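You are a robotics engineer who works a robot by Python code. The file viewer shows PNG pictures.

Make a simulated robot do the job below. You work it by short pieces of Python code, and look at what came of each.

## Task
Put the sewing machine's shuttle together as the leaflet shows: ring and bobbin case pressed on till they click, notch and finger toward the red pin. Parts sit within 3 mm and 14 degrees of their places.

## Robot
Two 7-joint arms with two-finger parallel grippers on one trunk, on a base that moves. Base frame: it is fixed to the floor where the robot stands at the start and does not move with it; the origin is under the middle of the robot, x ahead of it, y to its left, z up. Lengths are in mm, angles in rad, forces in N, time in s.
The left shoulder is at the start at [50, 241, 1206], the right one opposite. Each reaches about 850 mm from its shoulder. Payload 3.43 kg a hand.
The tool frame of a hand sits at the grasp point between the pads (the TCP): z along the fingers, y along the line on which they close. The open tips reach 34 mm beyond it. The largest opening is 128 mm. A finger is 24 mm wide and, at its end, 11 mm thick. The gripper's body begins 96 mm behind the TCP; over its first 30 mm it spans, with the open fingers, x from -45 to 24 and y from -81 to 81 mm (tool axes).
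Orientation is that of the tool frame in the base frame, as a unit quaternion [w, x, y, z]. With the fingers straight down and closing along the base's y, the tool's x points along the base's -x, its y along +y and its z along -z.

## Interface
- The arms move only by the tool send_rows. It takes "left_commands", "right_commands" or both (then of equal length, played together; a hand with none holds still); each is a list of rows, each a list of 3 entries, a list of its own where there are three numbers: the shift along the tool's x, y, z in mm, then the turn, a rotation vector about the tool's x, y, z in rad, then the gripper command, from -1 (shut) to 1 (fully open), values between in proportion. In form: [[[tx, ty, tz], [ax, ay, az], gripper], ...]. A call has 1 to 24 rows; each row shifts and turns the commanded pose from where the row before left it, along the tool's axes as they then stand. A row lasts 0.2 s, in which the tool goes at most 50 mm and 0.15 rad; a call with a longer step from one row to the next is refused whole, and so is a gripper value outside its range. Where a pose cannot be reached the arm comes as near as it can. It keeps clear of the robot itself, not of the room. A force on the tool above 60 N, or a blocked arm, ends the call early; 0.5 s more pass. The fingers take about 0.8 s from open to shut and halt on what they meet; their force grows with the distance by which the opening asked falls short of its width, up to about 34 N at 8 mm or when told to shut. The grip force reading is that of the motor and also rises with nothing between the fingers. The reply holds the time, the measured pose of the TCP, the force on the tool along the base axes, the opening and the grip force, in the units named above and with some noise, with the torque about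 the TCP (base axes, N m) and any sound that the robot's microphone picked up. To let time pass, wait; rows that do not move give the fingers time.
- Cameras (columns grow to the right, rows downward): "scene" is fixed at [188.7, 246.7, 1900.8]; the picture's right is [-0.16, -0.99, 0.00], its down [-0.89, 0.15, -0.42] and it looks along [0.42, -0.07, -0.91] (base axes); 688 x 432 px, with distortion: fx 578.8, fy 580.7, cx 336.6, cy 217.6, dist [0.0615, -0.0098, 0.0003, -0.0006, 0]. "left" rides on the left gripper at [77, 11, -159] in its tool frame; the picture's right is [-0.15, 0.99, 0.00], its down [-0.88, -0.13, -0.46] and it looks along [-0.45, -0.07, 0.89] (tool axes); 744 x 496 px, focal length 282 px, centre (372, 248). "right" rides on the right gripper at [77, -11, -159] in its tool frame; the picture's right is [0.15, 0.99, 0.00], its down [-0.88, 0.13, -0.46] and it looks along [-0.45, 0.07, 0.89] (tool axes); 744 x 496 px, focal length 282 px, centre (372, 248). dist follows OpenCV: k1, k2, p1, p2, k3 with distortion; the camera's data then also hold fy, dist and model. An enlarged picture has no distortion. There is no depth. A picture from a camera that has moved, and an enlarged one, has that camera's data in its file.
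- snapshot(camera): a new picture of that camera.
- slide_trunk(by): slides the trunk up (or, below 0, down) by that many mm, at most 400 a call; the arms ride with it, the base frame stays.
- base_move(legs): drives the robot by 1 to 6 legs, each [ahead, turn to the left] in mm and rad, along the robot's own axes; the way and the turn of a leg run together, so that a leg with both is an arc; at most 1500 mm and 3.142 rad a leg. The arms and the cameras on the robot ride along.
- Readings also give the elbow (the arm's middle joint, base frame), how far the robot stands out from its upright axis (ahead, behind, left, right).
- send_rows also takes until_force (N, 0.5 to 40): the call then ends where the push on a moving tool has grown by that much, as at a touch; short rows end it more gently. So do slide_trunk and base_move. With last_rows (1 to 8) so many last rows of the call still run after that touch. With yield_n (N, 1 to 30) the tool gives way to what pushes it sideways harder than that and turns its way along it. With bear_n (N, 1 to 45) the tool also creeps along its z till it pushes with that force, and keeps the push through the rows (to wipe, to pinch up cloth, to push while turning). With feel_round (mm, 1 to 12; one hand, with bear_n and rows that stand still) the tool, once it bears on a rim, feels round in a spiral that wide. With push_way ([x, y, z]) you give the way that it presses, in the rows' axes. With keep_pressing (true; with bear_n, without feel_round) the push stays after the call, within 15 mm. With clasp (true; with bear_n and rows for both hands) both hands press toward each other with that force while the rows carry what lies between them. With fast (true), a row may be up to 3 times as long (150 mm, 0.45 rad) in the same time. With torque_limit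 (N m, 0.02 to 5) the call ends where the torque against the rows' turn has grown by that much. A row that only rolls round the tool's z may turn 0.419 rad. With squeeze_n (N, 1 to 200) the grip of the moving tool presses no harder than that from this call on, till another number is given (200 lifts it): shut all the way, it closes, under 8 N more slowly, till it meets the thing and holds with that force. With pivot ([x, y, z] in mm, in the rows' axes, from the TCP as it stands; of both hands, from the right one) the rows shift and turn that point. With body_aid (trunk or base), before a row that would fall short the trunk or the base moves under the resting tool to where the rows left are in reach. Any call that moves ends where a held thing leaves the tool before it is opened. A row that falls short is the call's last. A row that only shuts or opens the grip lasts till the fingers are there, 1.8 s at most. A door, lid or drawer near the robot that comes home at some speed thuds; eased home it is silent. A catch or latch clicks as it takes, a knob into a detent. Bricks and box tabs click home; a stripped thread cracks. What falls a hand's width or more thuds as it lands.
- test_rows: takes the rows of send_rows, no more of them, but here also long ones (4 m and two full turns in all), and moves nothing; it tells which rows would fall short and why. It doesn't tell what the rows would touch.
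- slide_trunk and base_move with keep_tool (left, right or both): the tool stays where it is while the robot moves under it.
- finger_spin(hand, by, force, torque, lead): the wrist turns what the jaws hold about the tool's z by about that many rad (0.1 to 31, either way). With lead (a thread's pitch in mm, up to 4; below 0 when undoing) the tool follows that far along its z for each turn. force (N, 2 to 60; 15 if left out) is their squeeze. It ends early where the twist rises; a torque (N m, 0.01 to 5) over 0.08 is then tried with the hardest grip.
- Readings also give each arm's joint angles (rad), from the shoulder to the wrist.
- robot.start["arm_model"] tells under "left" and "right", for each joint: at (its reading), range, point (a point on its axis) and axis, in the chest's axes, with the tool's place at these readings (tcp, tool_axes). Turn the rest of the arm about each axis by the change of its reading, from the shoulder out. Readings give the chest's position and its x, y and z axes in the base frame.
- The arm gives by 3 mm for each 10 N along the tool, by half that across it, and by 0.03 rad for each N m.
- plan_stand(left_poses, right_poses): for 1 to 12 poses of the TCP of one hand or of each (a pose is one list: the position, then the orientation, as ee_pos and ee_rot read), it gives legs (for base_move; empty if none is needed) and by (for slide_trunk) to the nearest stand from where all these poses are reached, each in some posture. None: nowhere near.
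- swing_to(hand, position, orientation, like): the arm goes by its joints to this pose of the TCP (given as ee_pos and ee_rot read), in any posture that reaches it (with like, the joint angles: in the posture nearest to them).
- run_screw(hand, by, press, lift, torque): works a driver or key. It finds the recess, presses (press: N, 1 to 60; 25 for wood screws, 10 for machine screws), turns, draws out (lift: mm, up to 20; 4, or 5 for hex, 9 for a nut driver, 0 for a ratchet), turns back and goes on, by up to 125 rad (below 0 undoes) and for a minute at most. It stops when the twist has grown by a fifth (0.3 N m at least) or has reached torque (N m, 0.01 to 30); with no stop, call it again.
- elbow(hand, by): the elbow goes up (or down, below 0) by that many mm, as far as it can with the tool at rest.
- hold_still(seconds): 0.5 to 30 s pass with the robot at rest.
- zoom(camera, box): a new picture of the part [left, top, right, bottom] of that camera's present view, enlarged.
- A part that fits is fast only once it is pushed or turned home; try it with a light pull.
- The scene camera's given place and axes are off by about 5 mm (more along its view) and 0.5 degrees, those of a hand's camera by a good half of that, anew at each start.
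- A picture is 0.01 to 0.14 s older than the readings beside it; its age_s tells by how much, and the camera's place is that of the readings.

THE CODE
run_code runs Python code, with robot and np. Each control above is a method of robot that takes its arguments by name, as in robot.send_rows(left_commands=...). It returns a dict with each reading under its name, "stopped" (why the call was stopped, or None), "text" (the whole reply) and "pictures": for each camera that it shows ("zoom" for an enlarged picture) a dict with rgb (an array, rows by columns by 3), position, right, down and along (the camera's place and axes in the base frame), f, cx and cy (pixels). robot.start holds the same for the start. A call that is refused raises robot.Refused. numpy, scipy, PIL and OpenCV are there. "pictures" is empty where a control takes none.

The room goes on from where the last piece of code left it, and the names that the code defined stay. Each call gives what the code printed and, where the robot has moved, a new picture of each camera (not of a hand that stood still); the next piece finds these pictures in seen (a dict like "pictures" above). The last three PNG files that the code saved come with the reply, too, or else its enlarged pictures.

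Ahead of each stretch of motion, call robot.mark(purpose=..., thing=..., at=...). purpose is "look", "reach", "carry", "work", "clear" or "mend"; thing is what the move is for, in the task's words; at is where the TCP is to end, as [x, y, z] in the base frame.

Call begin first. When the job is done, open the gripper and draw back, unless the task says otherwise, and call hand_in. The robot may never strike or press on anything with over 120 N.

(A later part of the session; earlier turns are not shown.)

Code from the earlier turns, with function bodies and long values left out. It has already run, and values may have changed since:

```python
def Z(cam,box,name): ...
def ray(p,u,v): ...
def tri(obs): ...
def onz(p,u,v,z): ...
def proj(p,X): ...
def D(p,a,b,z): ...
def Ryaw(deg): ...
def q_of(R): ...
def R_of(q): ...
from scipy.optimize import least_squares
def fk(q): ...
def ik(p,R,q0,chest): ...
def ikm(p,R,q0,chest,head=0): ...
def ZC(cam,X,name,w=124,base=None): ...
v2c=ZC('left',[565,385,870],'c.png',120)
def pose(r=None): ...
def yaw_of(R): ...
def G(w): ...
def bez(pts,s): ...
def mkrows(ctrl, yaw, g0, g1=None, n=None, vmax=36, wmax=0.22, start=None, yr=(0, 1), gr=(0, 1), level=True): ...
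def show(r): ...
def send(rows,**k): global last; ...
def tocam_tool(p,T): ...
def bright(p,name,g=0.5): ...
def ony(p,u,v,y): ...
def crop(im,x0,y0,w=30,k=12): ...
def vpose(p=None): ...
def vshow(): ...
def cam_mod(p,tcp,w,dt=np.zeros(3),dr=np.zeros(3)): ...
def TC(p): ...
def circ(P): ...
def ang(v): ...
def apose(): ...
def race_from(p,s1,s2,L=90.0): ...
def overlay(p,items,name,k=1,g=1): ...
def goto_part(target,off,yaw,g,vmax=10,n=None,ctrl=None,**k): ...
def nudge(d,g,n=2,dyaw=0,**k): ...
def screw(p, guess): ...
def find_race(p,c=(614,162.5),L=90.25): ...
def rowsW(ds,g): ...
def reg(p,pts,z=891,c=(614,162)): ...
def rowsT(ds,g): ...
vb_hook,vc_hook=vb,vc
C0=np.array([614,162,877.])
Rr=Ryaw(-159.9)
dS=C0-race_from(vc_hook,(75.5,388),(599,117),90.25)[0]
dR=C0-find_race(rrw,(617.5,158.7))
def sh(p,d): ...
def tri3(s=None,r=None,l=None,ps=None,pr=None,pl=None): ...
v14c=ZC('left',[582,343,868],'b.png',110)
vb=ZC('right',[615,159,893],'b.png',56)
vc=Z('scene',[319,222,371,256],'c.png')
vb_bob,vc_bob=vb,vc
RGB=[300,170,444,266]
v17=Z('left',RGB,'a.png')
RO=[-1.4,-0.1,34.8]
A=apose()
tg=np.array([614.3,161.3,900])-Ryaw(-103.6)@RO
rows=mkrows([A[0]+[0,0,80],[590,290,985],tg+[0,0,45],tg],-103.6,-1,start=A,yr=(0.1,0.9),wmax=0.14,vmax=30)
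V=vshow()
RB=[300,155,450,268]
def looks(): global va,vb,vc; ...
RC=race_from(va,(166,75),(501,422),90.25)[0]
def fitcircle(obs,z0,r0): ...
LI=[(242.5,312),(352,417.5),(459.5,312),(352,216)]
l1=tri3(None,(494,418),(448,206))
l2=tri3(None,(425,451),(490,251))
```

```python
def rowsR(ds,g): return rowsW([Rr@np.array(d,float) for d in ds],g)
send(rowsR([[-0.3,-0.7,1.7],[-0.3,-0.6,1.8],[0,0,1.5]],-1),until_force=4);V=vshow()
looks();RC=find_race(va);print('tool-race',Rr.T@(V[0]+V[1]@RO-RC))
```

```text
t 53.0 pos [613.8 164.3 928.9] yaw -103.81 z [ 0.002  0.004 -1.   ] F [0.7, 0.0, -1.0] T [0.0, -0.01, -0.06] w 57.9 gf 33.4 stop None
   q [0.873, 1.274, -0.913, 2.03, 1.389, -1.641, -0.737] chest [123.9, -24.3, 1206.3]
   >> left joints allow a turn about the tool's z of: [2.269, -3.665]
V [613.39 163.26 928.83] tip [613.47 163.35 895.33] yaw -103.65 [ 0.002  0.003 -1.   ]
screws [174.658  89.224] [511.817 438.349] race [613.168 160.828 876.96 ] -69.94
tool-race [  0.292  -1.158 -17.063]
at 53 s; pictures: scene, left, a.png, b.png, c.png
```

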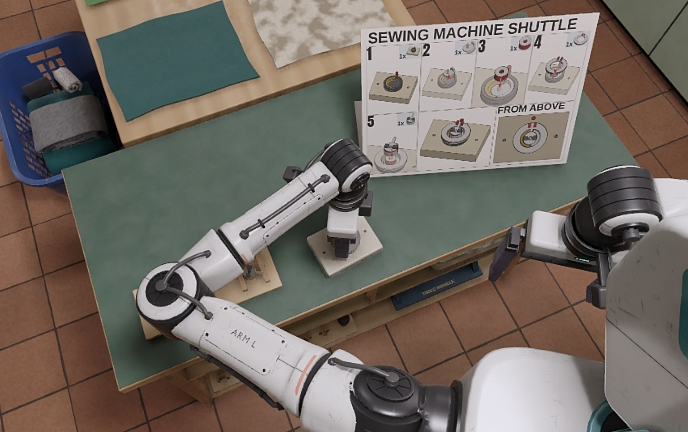

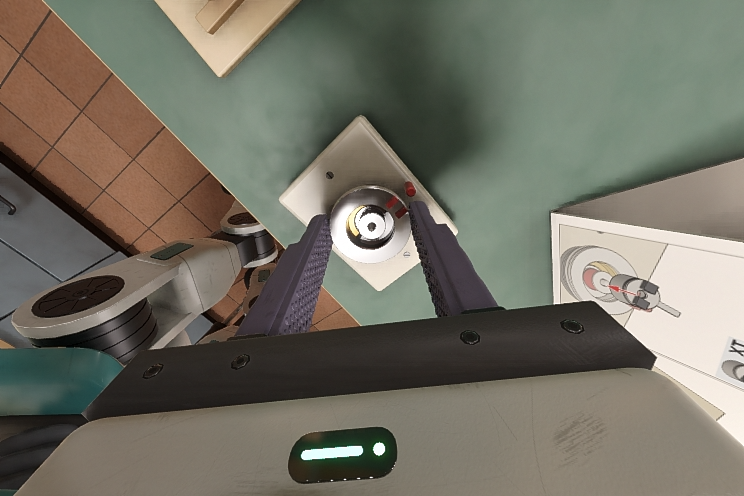

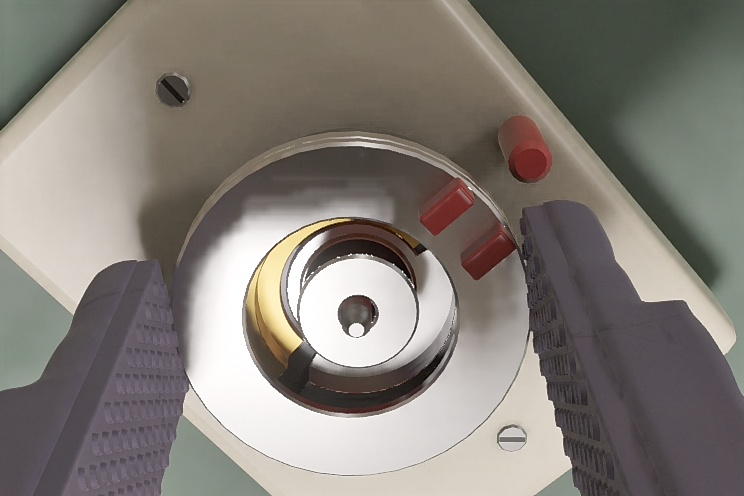

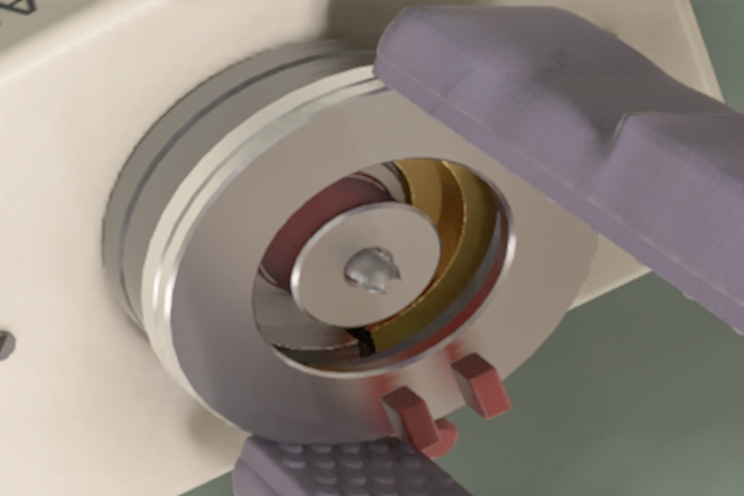

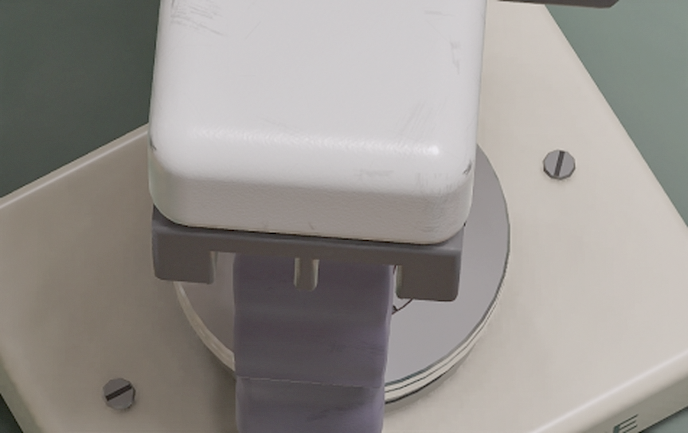

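```python
RC=race_from(va,(174,90),(512,438),90.25)[0];print(RC)
print(fitcircle([(sh(va,C0-RC),LI),(sh(vb,dR),[(251,299),(425,157),(517,238),(345,378)])],905,18))
print(tri3(None,(489,394),(448,206)),tri3(None,(421,427),(490,251)))
send(rowsR([[-0.1,0.3,0.9],[0,0,0.8]],-1),until_force=4);V=vshow()
looks();RC=find_race(va);print('tool-race',Rr.T@(V[0]+V[1]@RO-RC))
```

```text
[613.1   160.778 876.841]
(array([ -0.09,  -0.7 , -22.05]), np.float64(18.02), np.float64(0.15))
(array([ 25.16,  -5.91, -26.3 ]), [0.1, 0.1]) (array([ 25.29,   3.93, -26.4 ]), [0.1, 0.1])
t 53.8 pos [615.2 163.6 927.2] yaw -103.65 z [ 0.002  0.004 -1.   ] F [1.0, -0.3, -1.8] T [0.03, -0.03, -0.02] w 57.9 gf 33.5 stop None
   q [0.871, 1.271, -0.915, 2.026, 1.386, -1.639, -0.738] chest [123.9, -24.3, 1206.3]
   >> left joints allow a turn about the tool's z of: [2.269, -3.665]
V [614.16 162.31 927.17] tip [614.29 162.37 893.67] yaw -103.53 [ 0.004  0.002 -1.   ]
screws [167.94  88.96] [508.003 441.3  ] race [613.346 160.555 877.272] -69.94
tool-race [  0.656  -0.27  -15.09 ]
at 54 s; pictures: scene, a.png, b.png, c.png
```

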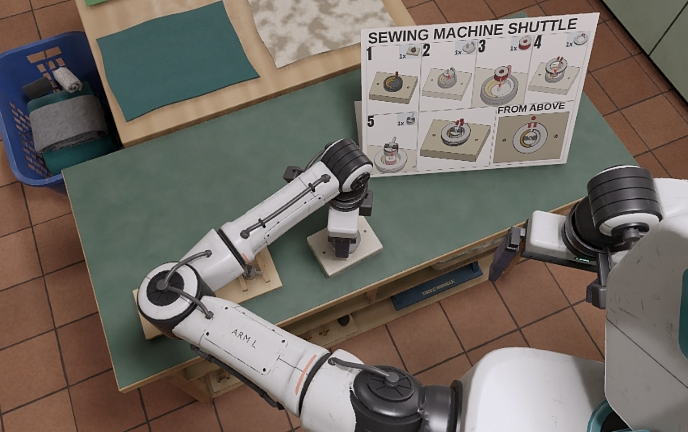

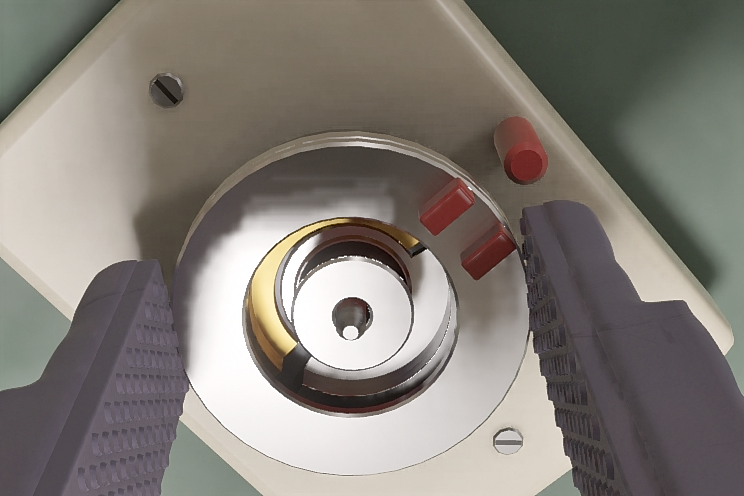

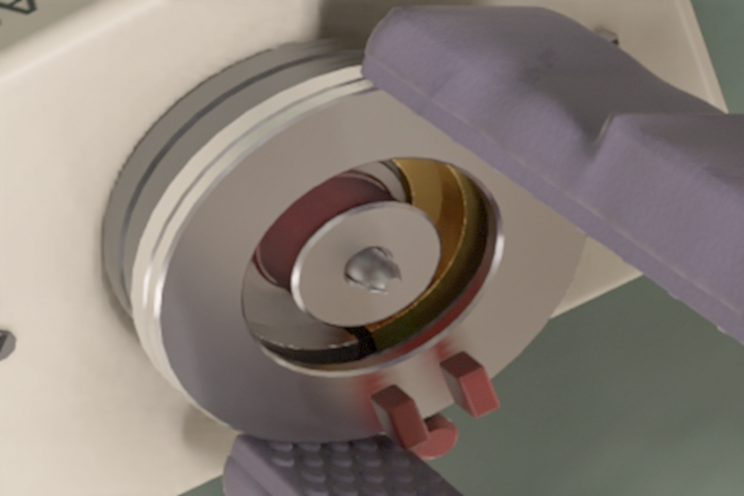

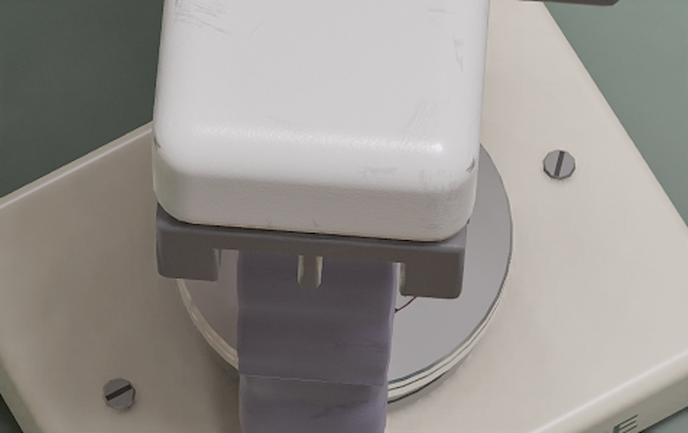

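```python
print(tri3(None,(478,392),(448,206)),tri3(None,(409,425),(490,251)))
send(rowsR([[-0.15,0,0.8]]+[[0,0,0.8]]*8,-1),until_force=6);V=vshow()
looks();RC=find_race(va);print('tool-race',Rr.T@(V[0]+V[1]@RO-RC))
```

```text
(array([ 25.56,  -5.24, -24.7 ]), [0.1, 0.1]) (array([ 25.65,   4.7 , -24.7 ]), [0.1, 0.1])
t 55.5 pos [613.5 162.3 923.9] yaw -103.65 z [-0.002  0.003 -1.   ] F [1.4, -0.2, -1.9] T [-0.01, 0.15, 0.0] w 57.9 gf 34.1 stop stopped in row 6 (left hand): the force on the tool changed by as much as was asked; the commanded pose now lies on the row's line, as far along as the tool got
   q [0.866, 1.267, -0.916, 2.023, 1.384, -1.635, -0.738] chest [124.1, -24.2, 1206.3]
   >> left joints allow a turn about the tool's z of: [2.269, -3.665]
   >> heard: snap
   >> stopped in row 6 (left hand): the force on the tool changed by as much as was asked; the commanded pose now lies on the row's line, as far along as the tool got
V [613.91 163.15 924.47] tip [613.86 163.28 890.97] yaw -103.69 [-0.002  0.004 -1.   ]
screws [169.116  91.345] [512.355 447.126] race [613.366 161.419 876.967] -70.06
tool-race [  0.241  -0.473 -12.7  ]
at 55 s; pictures: scene, a.png, b.png, c.png
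```

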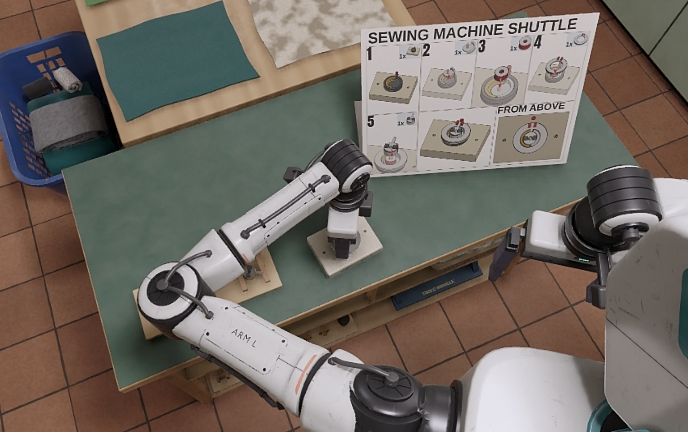

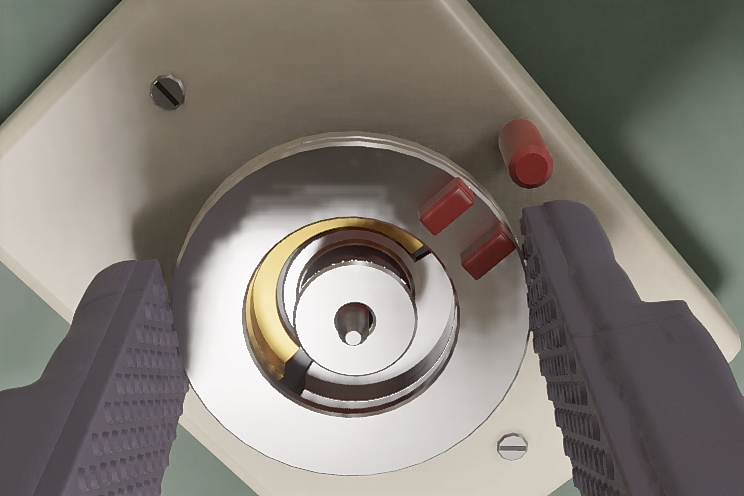

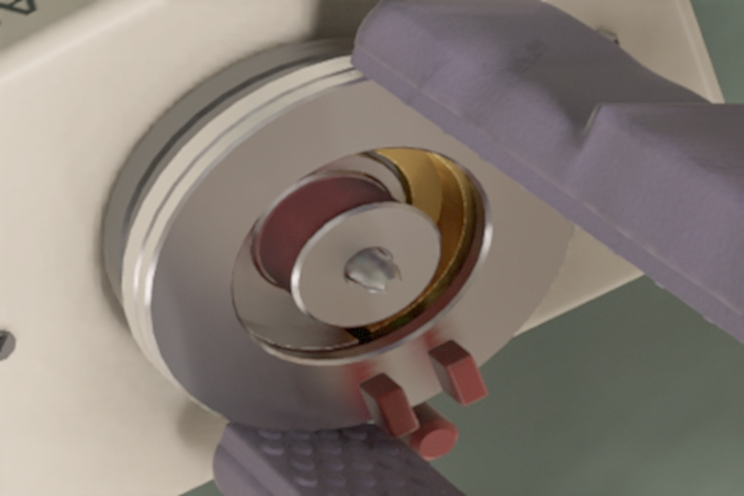

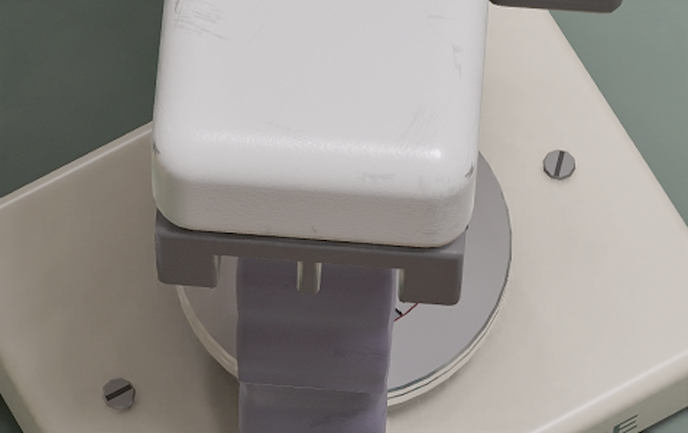

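```python
print(tri3(None,(467,380),(448,206)),tri3(None,(398,413),(490,251)))
robot.mark(purpose='work',thing='ring',at=[614,162,922])
send(rowsR([[0,0,1.0]]*9,-1),until_force=22);V=vshow()
looks();RC=find_race(va);print('tool-race',Rr.T@(V[0]+V[1]@RO-RC))
```

```text
(array([ 25.09,  -5.41, -22.1 ]), [0.0, 0.0]) (array([ 25.27,   4.56, -22.1 ]), [0.0, 0.0])
t 57.6 pos [613.5 162.2 923.9] yaw -103.65 z [ 0.001  0.006 -1.   ] F [1.1, 3.8, 15.0] T [0.09, 0.22, -0.03] w 57.9 gf 33.5 stop None
   q [0.866, 1.264, -0.916, 2.019, 1.381, -1.637, -0.74] chest [121.5, -24.6, 1207.1]
   >> left joints allow a turn about the tool's z of: [2.269, -3.665]
V [612.93 162.12 924.34] tip [612.88 162.26 890.84] yaw -103.67 [-0.002  0.004 -1.   ]
screws [169.278  91.472] [512.003 447.517] race [612.334 160.335 876.752] -70.11
tool-race [  0.315  -0.517 -12.781]
at 58 s; pictures: scene, a.png, b.png, c.png
```

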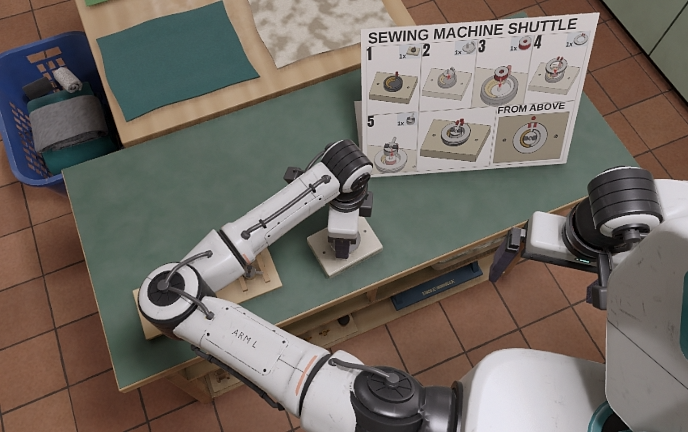

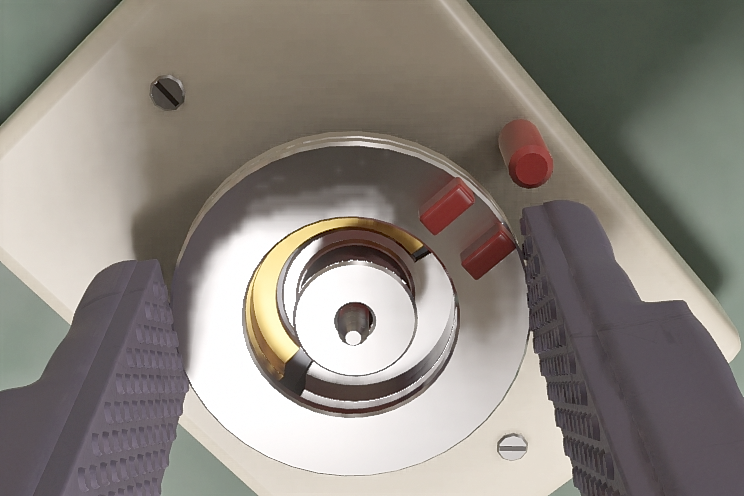

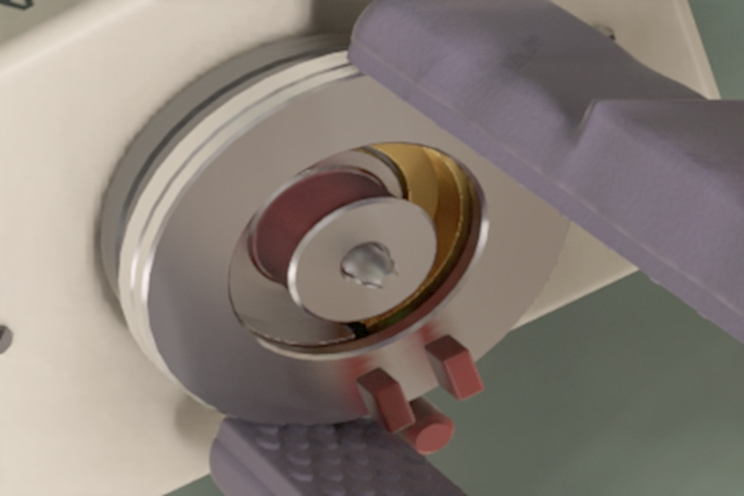

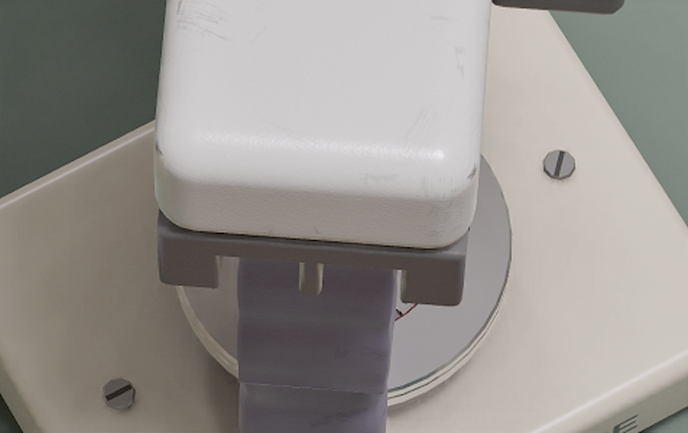

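```python
send(rowsR([[0,0,-3],[0,0,-3.5],[0,0,-2.5],[0,0,-1.5],[0,0,0],[0,0,0]],-1));V=vshow()
va=Z('left',RB,'a.png');RC=find_race(va);print('tool-race',Rr.T@(V[0]+V[1]@RO-RC))
```

```text
t 59.1 pos [613.4 162.3 928.2] yaw -103.81 z [ 0.003  0.002 -1.   ] F [-0.8, 0.1, 0.0] T [0.0, -0.04, 0.0] w 57.9 gf 33.8 stop None
   q [0.871, 1.267, -0.911, 2.032, 1.384, -1.642, -0.733] chest [124.3, -24.0, 1207.2]
   >> left_mean force: [0.69, 0.78, -2.38]
   >> right_mean force: [-0.03, 0.46, 0.21]
   >> left joints allow a turn about the tool's z of: [2.269, -3.665]
   >> heard: pop
V [613.23 161.48 928.3 ] tip [613.32 161.53 894.8 ] yaw -103.67 [ 0.003  0.002 -1.   ]
screws [168.975  78.914] [509.203 431.912] race [613.107 161.047 877.48 ] -69.99
tool-race [ -0.487   0.727 -16.016]
at 59 s; pictures: scene, left, a.png
```

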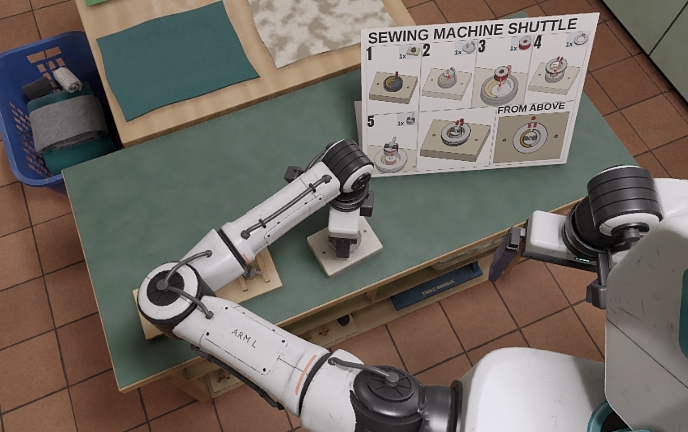

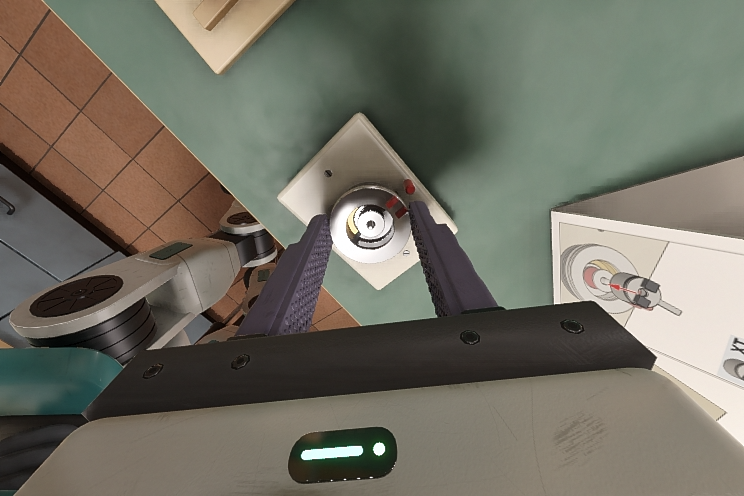

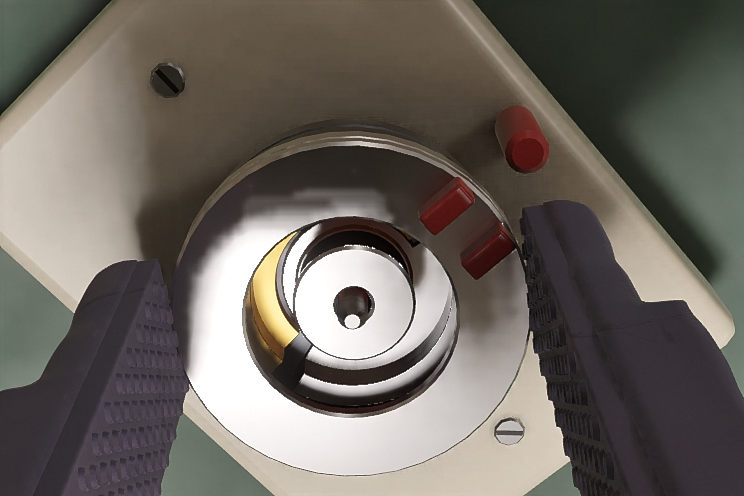

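```python
robot.mark(purpose='mend',thing='ring',at=[614,162,924])
send(rowsR([[0,0,-3],[0,0,-3],[0,0,-1],[0.2,-0.2,1],[0.1,-0.2,3],[0,0,2.5],[0,0,1]],-1));V=vshow()
looks();RC=find_race(va);print('tool-race',Rr.T@(V[0]+V[1]@RO-RC))
```

```text
t 60.8 pos [614.2 163.9 928.1] yaw -103.65 z [ 0.003  0.002 -1.   ] F [0.3, -0.2, -0.9] T [-0.01, 0.0, 0.07] w 57.9 gf 34.0 stop None
   q [0.866, 1.272, -0.909, 2.028, 1.384, -1.637, -0.738] chest [124.2, -24.0, 1207.1]
   >> left joints allow a turn about the tool's z of: [2.269, -3.665]
V [613.52 162.66 927.85] tip [613.56 162.71 894.35] yaw -103.63 [ 0.001  0.002 -1.   ]
screws [170.28   91.897] [510.342 442.952] race [612.789 160.329 877.833] -69.92
tool-race [  0.687  -0.86  -15.214]
at 61 s; pictures: scene, a.png, b.png, c.png
```

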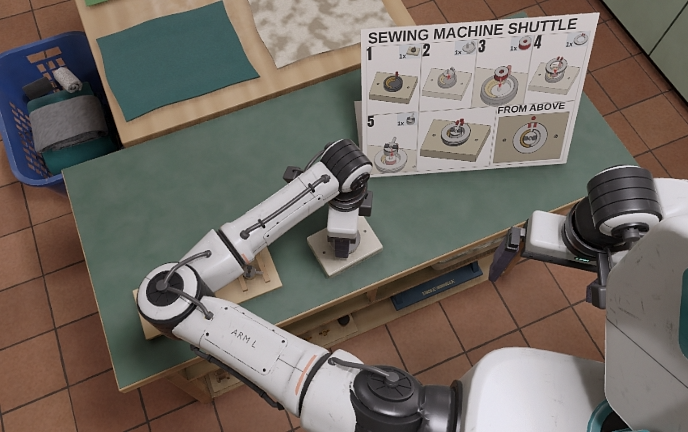

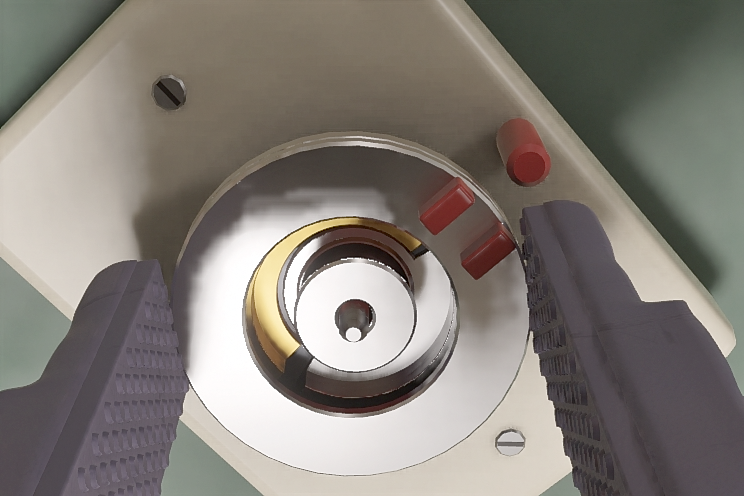

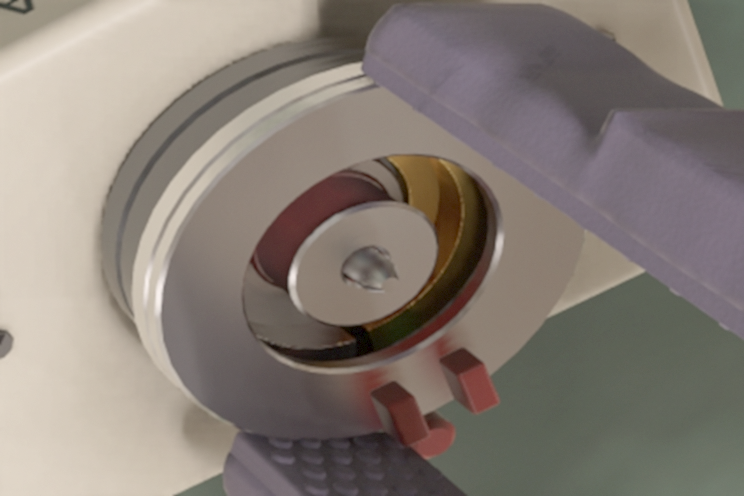

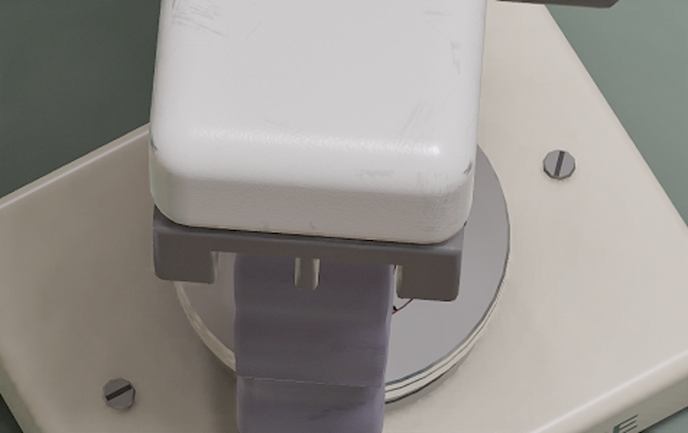

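```python
robot.mark(purpose='work',thing='ring',at=[614,162,924])
send(rowsR([[-0.2,0.1,0.8]]+[[0,0,0.8]]*5+[[0,0,1.3]]*8+[[0,0,0]]*2,-1),until_force=28);V=vshow()
looks();RC=find_race(va);print('tool-race',Rr.T@(V[0]+V[1]@RO-RC))
```

```text
t 64.4 pos [614.3 162.5 924.8] yaw -103.81 z [ 0.002  0.001 -1.   ] F [-2.7, -1.4, 2.8] T [-0.01, 0.07, 0.04] w 57.8 gf 33.6 stop stopped in row 16 (left hand): the force on the tool changed by as much as was asked; the commanded pose now lies on the row's line, as far along as the tool got
   q [0.859, 1.269, -0.909, 2.023, 1.382, -1.634, -0.742] chest [122.6, -24.0, 1206.4]
   >> left_mean force: [-4.59, 4.4, 28.95]
   >> right_mean force: [-0.53, -0.61, 0.78]
   >> left joints allow a turn about the tool's z of: [2.269, -3.665]
   >> heard: snap
   >> stopped in row 16 (left hand): the force on the tool changed by as much as was asked; the commanded pose now lies on the row's line, as far along as the tool got
V [613.96 161.63 924.22] tip [613.95 161.63 890.72] yaw -103.72 [-0. -0. -1.]
screws [167.522  91.088] [512.516 446.02 ] race [613.469 159.958 877.032] -69.95
tool-race [  0.159  -0.295 -12.389]
at 64 s; pictures: scene, a.png, b.png, c.png
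```

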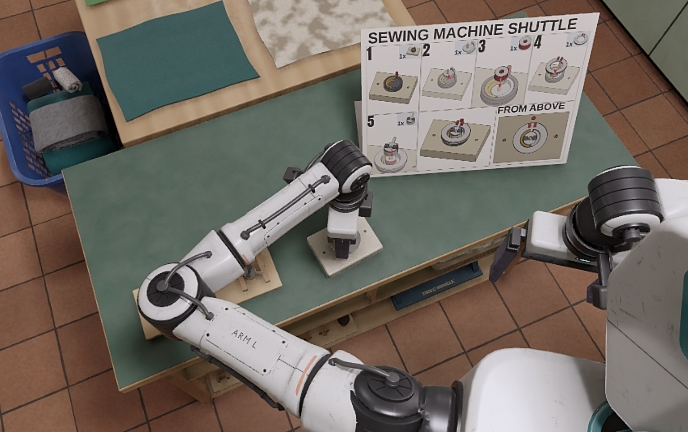

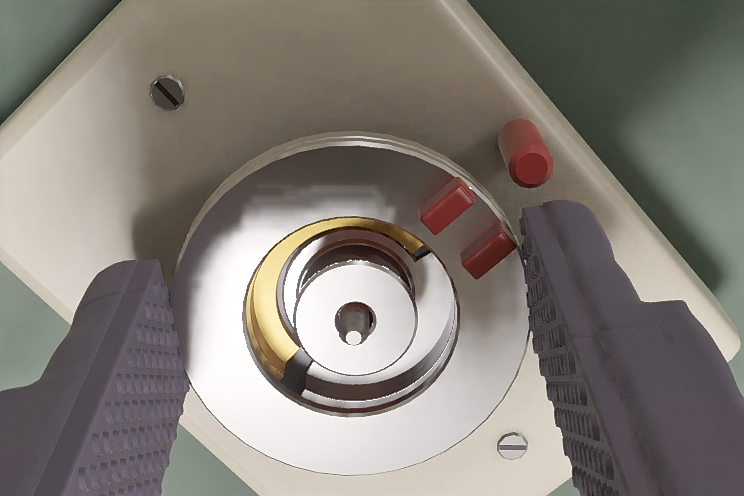

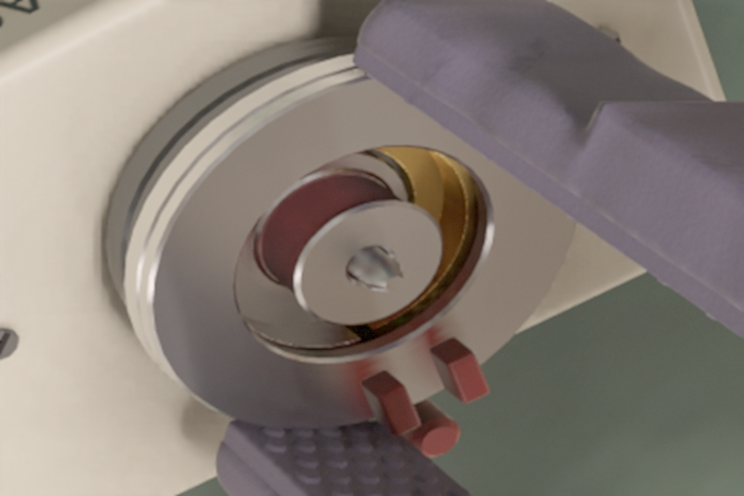

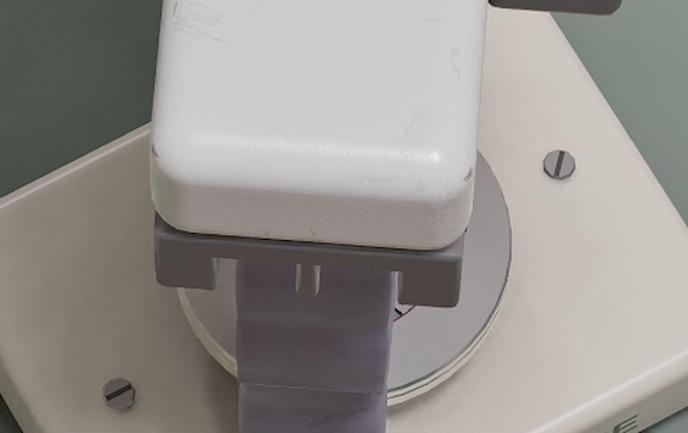

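```python
send(rowsW([[-0.2,-0.1,0.6],[0,0,0.6],[0,0,0],[0,0,0],[0,0,0]],-1));V=vshow()
va=Z('left',RB,'a.png');RC=find_race(va);print('tool-race',Rr.T@(V[0]+V[1]@RO-RC))
```

```text
t 65.5 pos [614.3 162.5 924.8] yaw -103.81 z [ 0.002  0.001 -1.   ] F [-2.7, -1.9, 0.5] T [-0.05, 0.09, 0.03] w 57.8 gf 32.9 stop None
   q [0.859, 1.269, -0.909, 2.025, 1.382, -1.634, -0.742] chest [122.9, -23.9, 1206.7]
   >> left_mean force: [-2.56, -1.64, 0.51]
   >> right_mean force: [0.02, -0.05, 0.02]
   >> left joints allow a turn about the tool's z of: [2.269, -3.665]
V [613.97 161.61 924.17] tip [613.97 161.58 890.67] yaw -103.72 [-0.    -0.001 -1.   ]
screws [167.661  90.911] [512.3   446.366] race [613.5  159.92 877.12] -70.03
tool-race [  0.147  -0.288 -12.254]
at 66 s; pictures: scene, a.png
```

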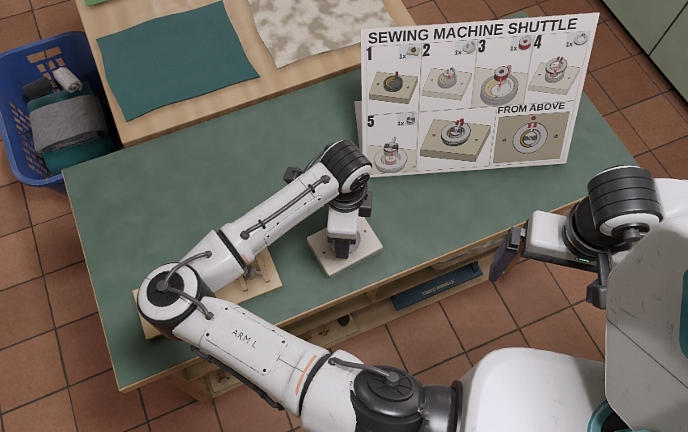

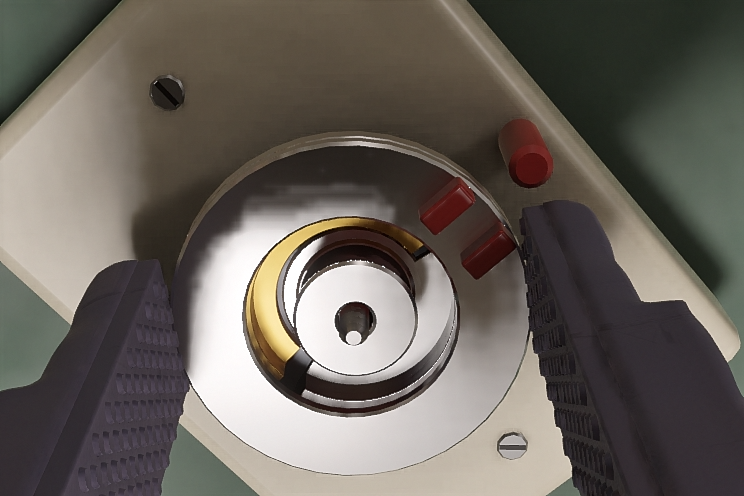

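```python
send(rowsW([[-0.3,-0.2,0.7],[-0.1,0,0.6],[0,0,0],[0,0,0],[0,0,0]],-1));V=vshow()
va=Z('left',RB,'a.png');RC=find_race(va);print('tool-race',Rr.T@(V[0]+V[1]@RO-RC))
```

```text
t 66.6 pos [614.3 162.5 924.8] yaw -103.81 z [ 0.002  0.001 -1.   ] F [-4.8, -1.7, -0.6] T [-0.07, -0.06, 0.01] w 57.8 gf 33.0 stop None
   q [0.859, 1.269, -0.909, 2.023, 1.382, -1.634, -0.742] chest [122.8, -23.8, 1206.7]
   >> left_mean force: [-4.51, -1.43, -1.34]
   >> right_mean force: [0.29, -0.06, -0.07]
   >> left joints allow a turn about the tool's z of: [2.269, -3.665]
V [613.95 161.61 924.2 ] tip [613.92 161.58 890.7 ] yaw -103.73 [-0.001 -0.001 -1.   ]
screws [167.52   90.713] [512.128 446.14 ] race [613.42  159.943 877.065] -70.03
tool-race [  0.164  -0.254 -12.335]
at 67 s; pictures: scene, a.png
```

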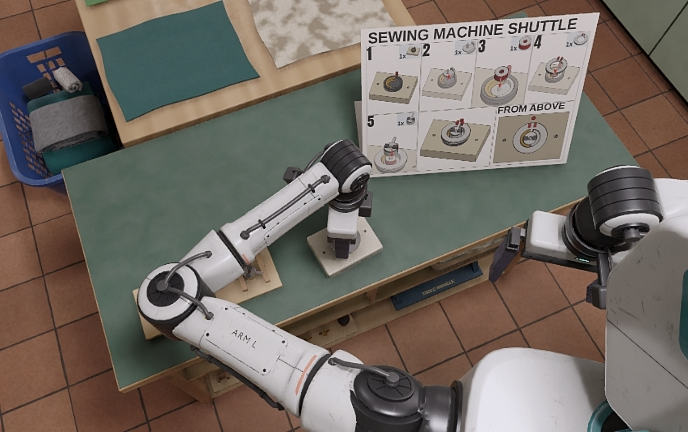

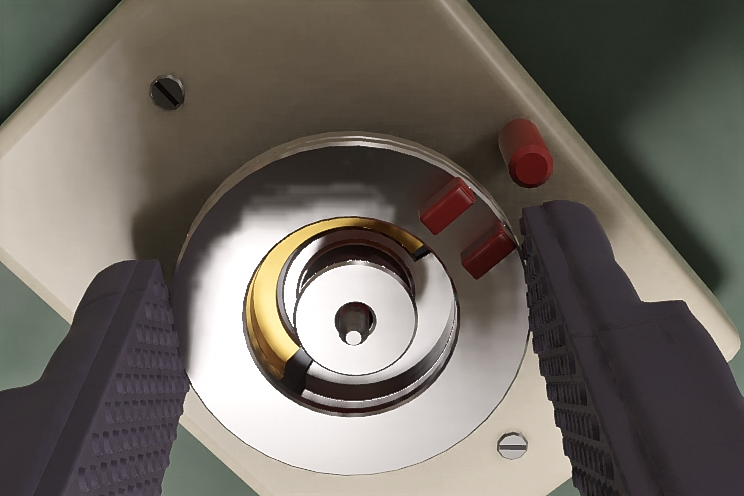

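```python
robot.mark(purpose='clear',thing='ring',at=[614,162,925])
send([[[0,0,0],[0,0,0],G(70)]])
A=apose()
rows=mkrows([A[0]+[0,0,70],[600,255,975],[584,347.5,965],[584,347.5,925]],-105,G(70),G(38),start=A,yr=(0.12,0.95),gr=(0.25,0.85),wmax=0.14,vmax=30)
robot.mark(purpose='reach',thing='bobbin case',at=[584,346,905])
send(rows);V=vshow()
v18=Z('left',[317,177,427,250],'a.png')
vb=ZC('right',[615,159,895],'b.png',80);bright(vb,'b.png',.6)
vc=Z('scene',[313,216,377,256],'c.png');bright(vc,'c.png',.6)
```

```text
t 67.8 pos [614.3 162.6 924.8] yaw -103.81 z [ 0.002  0.001 -1.   ] F [0.3, 0.4, -0.3] T [-0.01, -0.02, -0.01] w 69.8 gf 0.1 stop None
   q [0.859, 1.269, -0.908, 2.025, 1.382, -1.634, -0.74] chest [122.2, -24.8, 1208.0]
   >> left_mean force: [0.03, -0.16, 0.11]
   >> right_mean force: [-0.06, -0.12, -0.18]
   >> left joints allow a turn about the tool's z of: [2.269, -3.665]
t 70.4 pos [587.5 350.3 926.9] yaw -104.86 z [-0.004  0.005 -1.   ] F [-0.1, -0.2, 0.5] T [-0.03, 0.03, -0.02] w 37.6 gf 0.1 stop None
   q [0.749, 1.866, -1.075, 1.974, 1.655, -1.213, -1.292] chest [122.2, -24.8, 1208.0]
   >> left joints allow a turn about the tool's z of: [1.571, -4.189]
V [586.12 348.3  927.17] tip [586.05 348.4  893.67] yaw -104.79 [-0.002  0.003 -1.   ]
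at 70 s; pictures: scene, left, a.png, b.png, c.png
```

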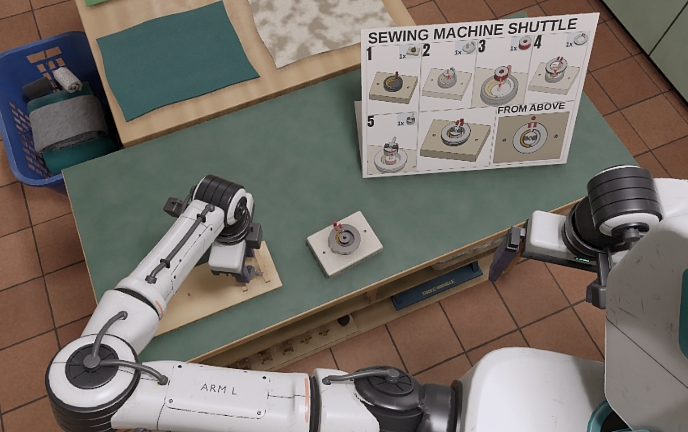

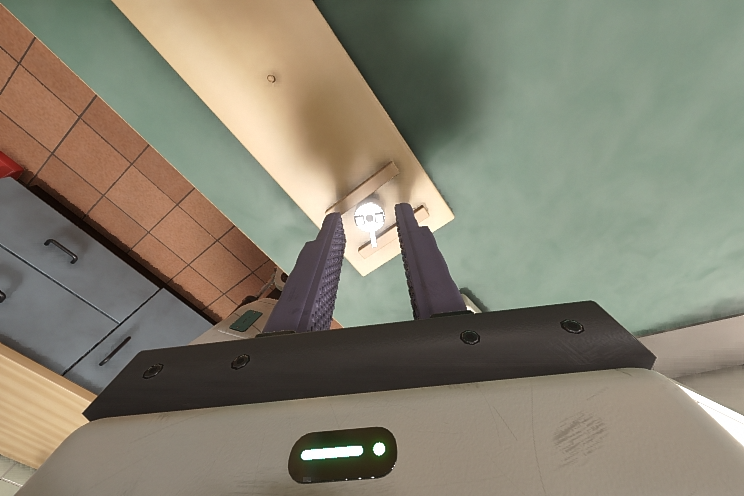

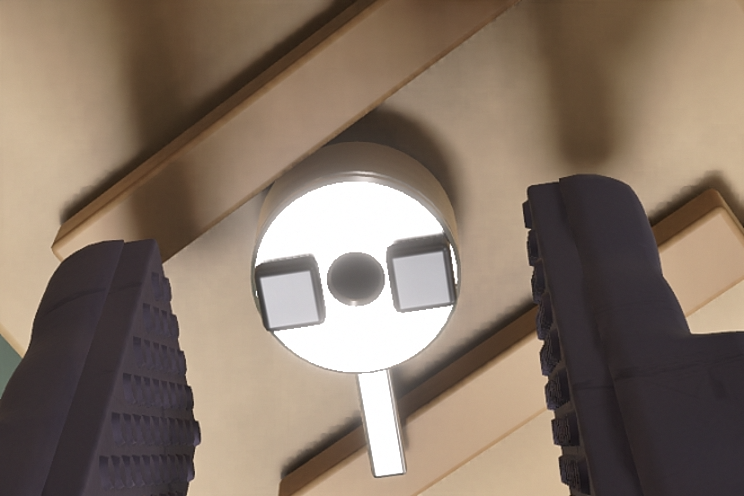

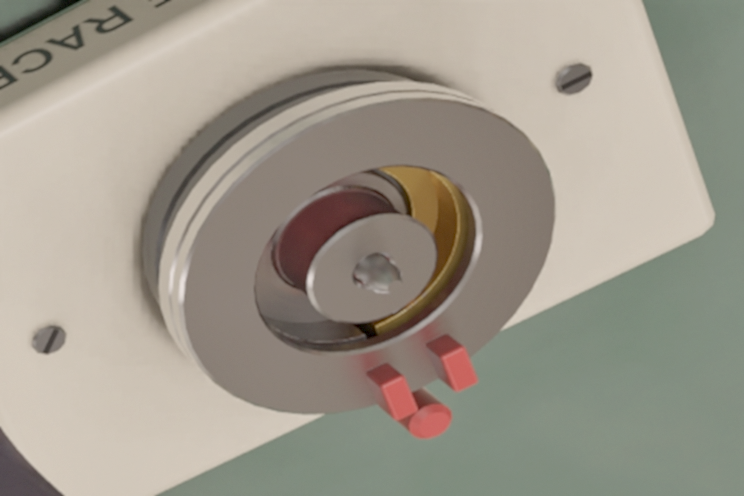

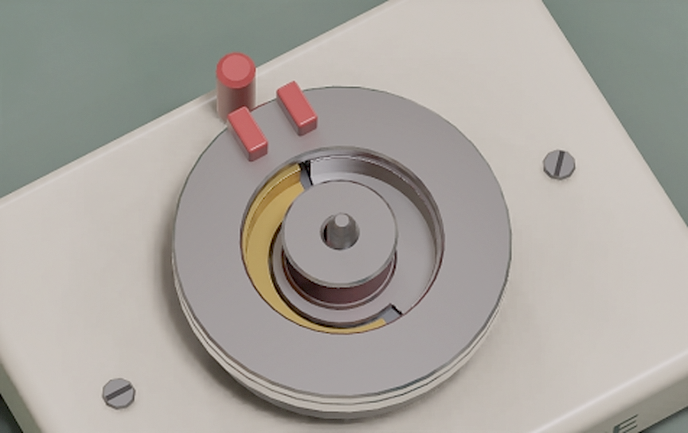

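```python
vb_ring,vc_ring=vb,vc
dR=C0-find_race(vb,(617.5,158.7));print(dR)
print('lugs',tri3((247,129),(459,367)),tri3((297,104),(399,396)),'bobbin',tri3((340,232),(372,268)),'post',tri3((342,220),(392,283)))
print('ring',fitcircle([(sh(vc,dS),[(239,240),(342,146),(445,240),(342,334)]),(sh(vb,dR),[(254,285),(402,165),(483,235),(335,353)])],895,18))
print(tri([(v18,356,279),(v2c,252,414)]),tri([(v18,356,279),(v14c,280,236)]),tri([(v18,356,279),(v14c,280,236),(v2c,252,414)]))
for z in (874,876): print(z,circ([onz(v18,*u,z) for u in [(251,275),(356,374),(461,272),(356,175)]]),circ([onz(v2c,*u,z) for u in [(200,420),(304,405),(258,358),(246,469)]]))
cc=onz(v18,356,279,875);fe=onz(v18,391,476,873.5);print(cc,ang(fe-cc),np.linalg.norm((fe-cc)[:2]))
for zb in (860,861,862,863): print(zb,np.linalg.norm((onz(v18,358,142,zb)-cc)[:2]))
```

```text
screws [573.415  78.098] [ 47.825 338.86 ] race [619.087 159.65  875.142] -69.95
[-5.087  2.35   1.858]
lugs (array([ 24.8,  -5.2, -22.1]), [0.1, 0.1]) (array([ 24.63,   4.86, -22.4 ]), [0.0, 0.0]) bobbin (array([  0.82,   0.09, -18.7 ]), [0.1, 0.1]) post (array([  0.56,   0.21, -24.4 ]), [0.2, 0.2])
ring (array([ -0.17,  -0.1 , -17.87]), np.float64(17.94), np.float64(0.32))
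(array([584. , 345.8, 873.9]), [0.3, 0.3]) (array([585.1, 346.6, 876.2]), [0.5, 0.5]) (array([584.4, 346.4, 875.2]), [0.3, 1.2, 1.1])
874 (array([584.371, 345.867]), np.float64(12.451046919939582), np.float64(0.047095437810682664)) (array([583.713, 345.944]), np.float64(12.442046912462573), np.float64(0.09874098998752062))
876 (array([584.694, 346.557]), np.float64(12.333584213150642), np.float64(0.04665114122758541)) (array([583.223, 345.572]), np.float64(12.386064699112325), np.float64(0.09829671106745114))
[584.431 345.985 875.   ] -104.23828052752874 27.046258759747587
860 12.032927494235548
861 12.336311913275209
862 12.639700542988184
863 12.943093087277562
at 70 s; pictures: none, as the robot has not moved
```

```python
goto_part([584.6,346.4,872.4],[0,0,33.5],-104.3,G(37.6),vmax=9,until_force=5);V=vshow()
HB2=[317,190,427,263]
v19=Z('left',HB2,'a.png')
overlay(TC(v19),[([0,0,30.7],12.4,(255,0,0)),([0,0,30.7],3.4,(255,0,0))],'a.png',1)
```

```text
t 71.9 pos [585.3 348.  905.6] yaw -104.38 z [-0.004  0.002 -1.   ] F [-0.5, 0.7, -0.2] T [0.01, 0.01, 0.0] w 37.6 gf 0.1 stop None
   q [0.724, 1.841, -1.108, 1.97, 1.62, -1.162, -1.262] chest [122.2, -24.8, 1208.0]
   >> left joints allow a turn about the tool's z of: [1.745, -4.189]
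V [583.98 346.99 906.53] tip [583.92 347.1  873.03] yaw -104.32 [-0.002  0.003 -1.   ]
at 72 s; pictures: scene, left, a.png
```

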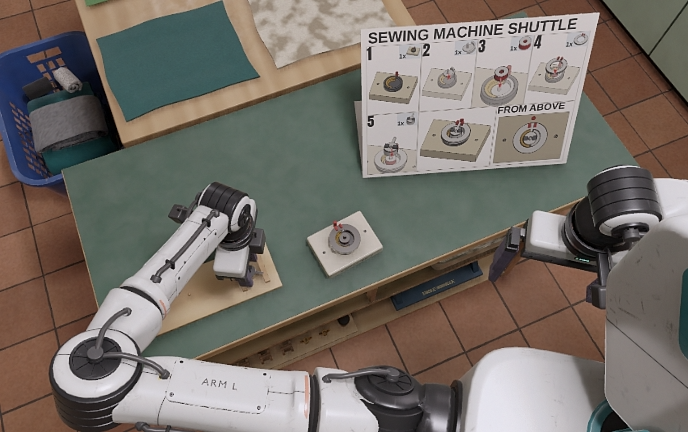

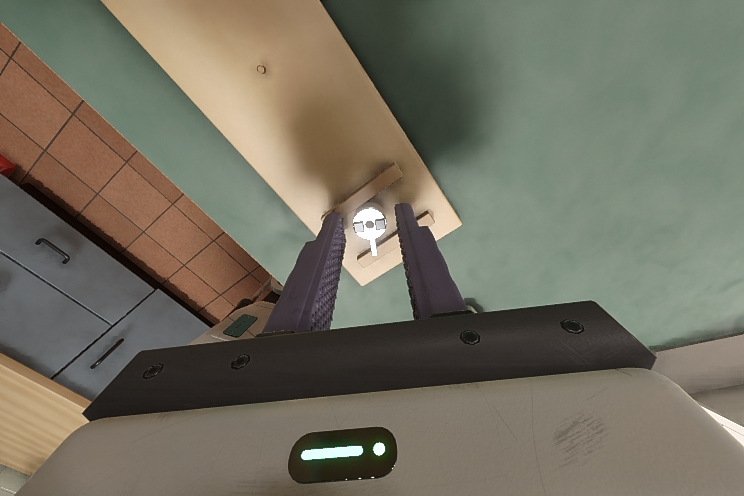

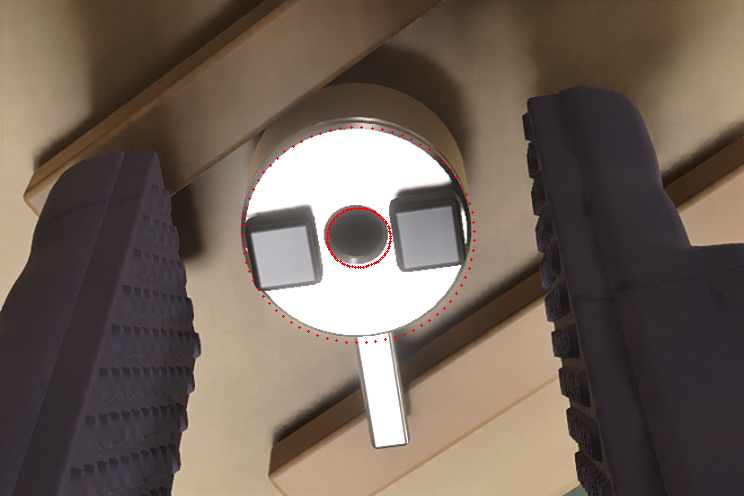

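```python
c=TC(v19)
for z in (30,31,32): print(z,circ([onz(c,*u,z) for u in [(241,232),(471,228),(356,337),(356,121)]]),np.linalg.norm((onz(c,391,446,z+1.5)-onz(c,358,84,z+14))[:2]))
print(np.linalg.norm((onz(v18,391,476,873.5)-onz(v18,358,142,861))[:2]))
rc=ZC('right',[584,346,875],'b.png',80);bright(rc,'b.png',.6)
sc=Z('scene',[225,255,280,292],'c.png');bright(sc,'c.png',.6)
```

```text
30 (array([ 1.016, -0.151]), np.float64(12.293632487892202), np.float64(0.06220713008436465)) 38.73698992679165
31 (array([ 0.613, -0.22 ]), np.float64(12.35878157367859), np.float64(0.06253679161104134)) 38.961669283369424
32 (array([ 0.21 , -0.289]), np.float64(12.423930659464984), np.float64(0.06286645313772111)) 39.18634880062245
39.26157211186518
at 72 s; pictures: b.png, c.png
```

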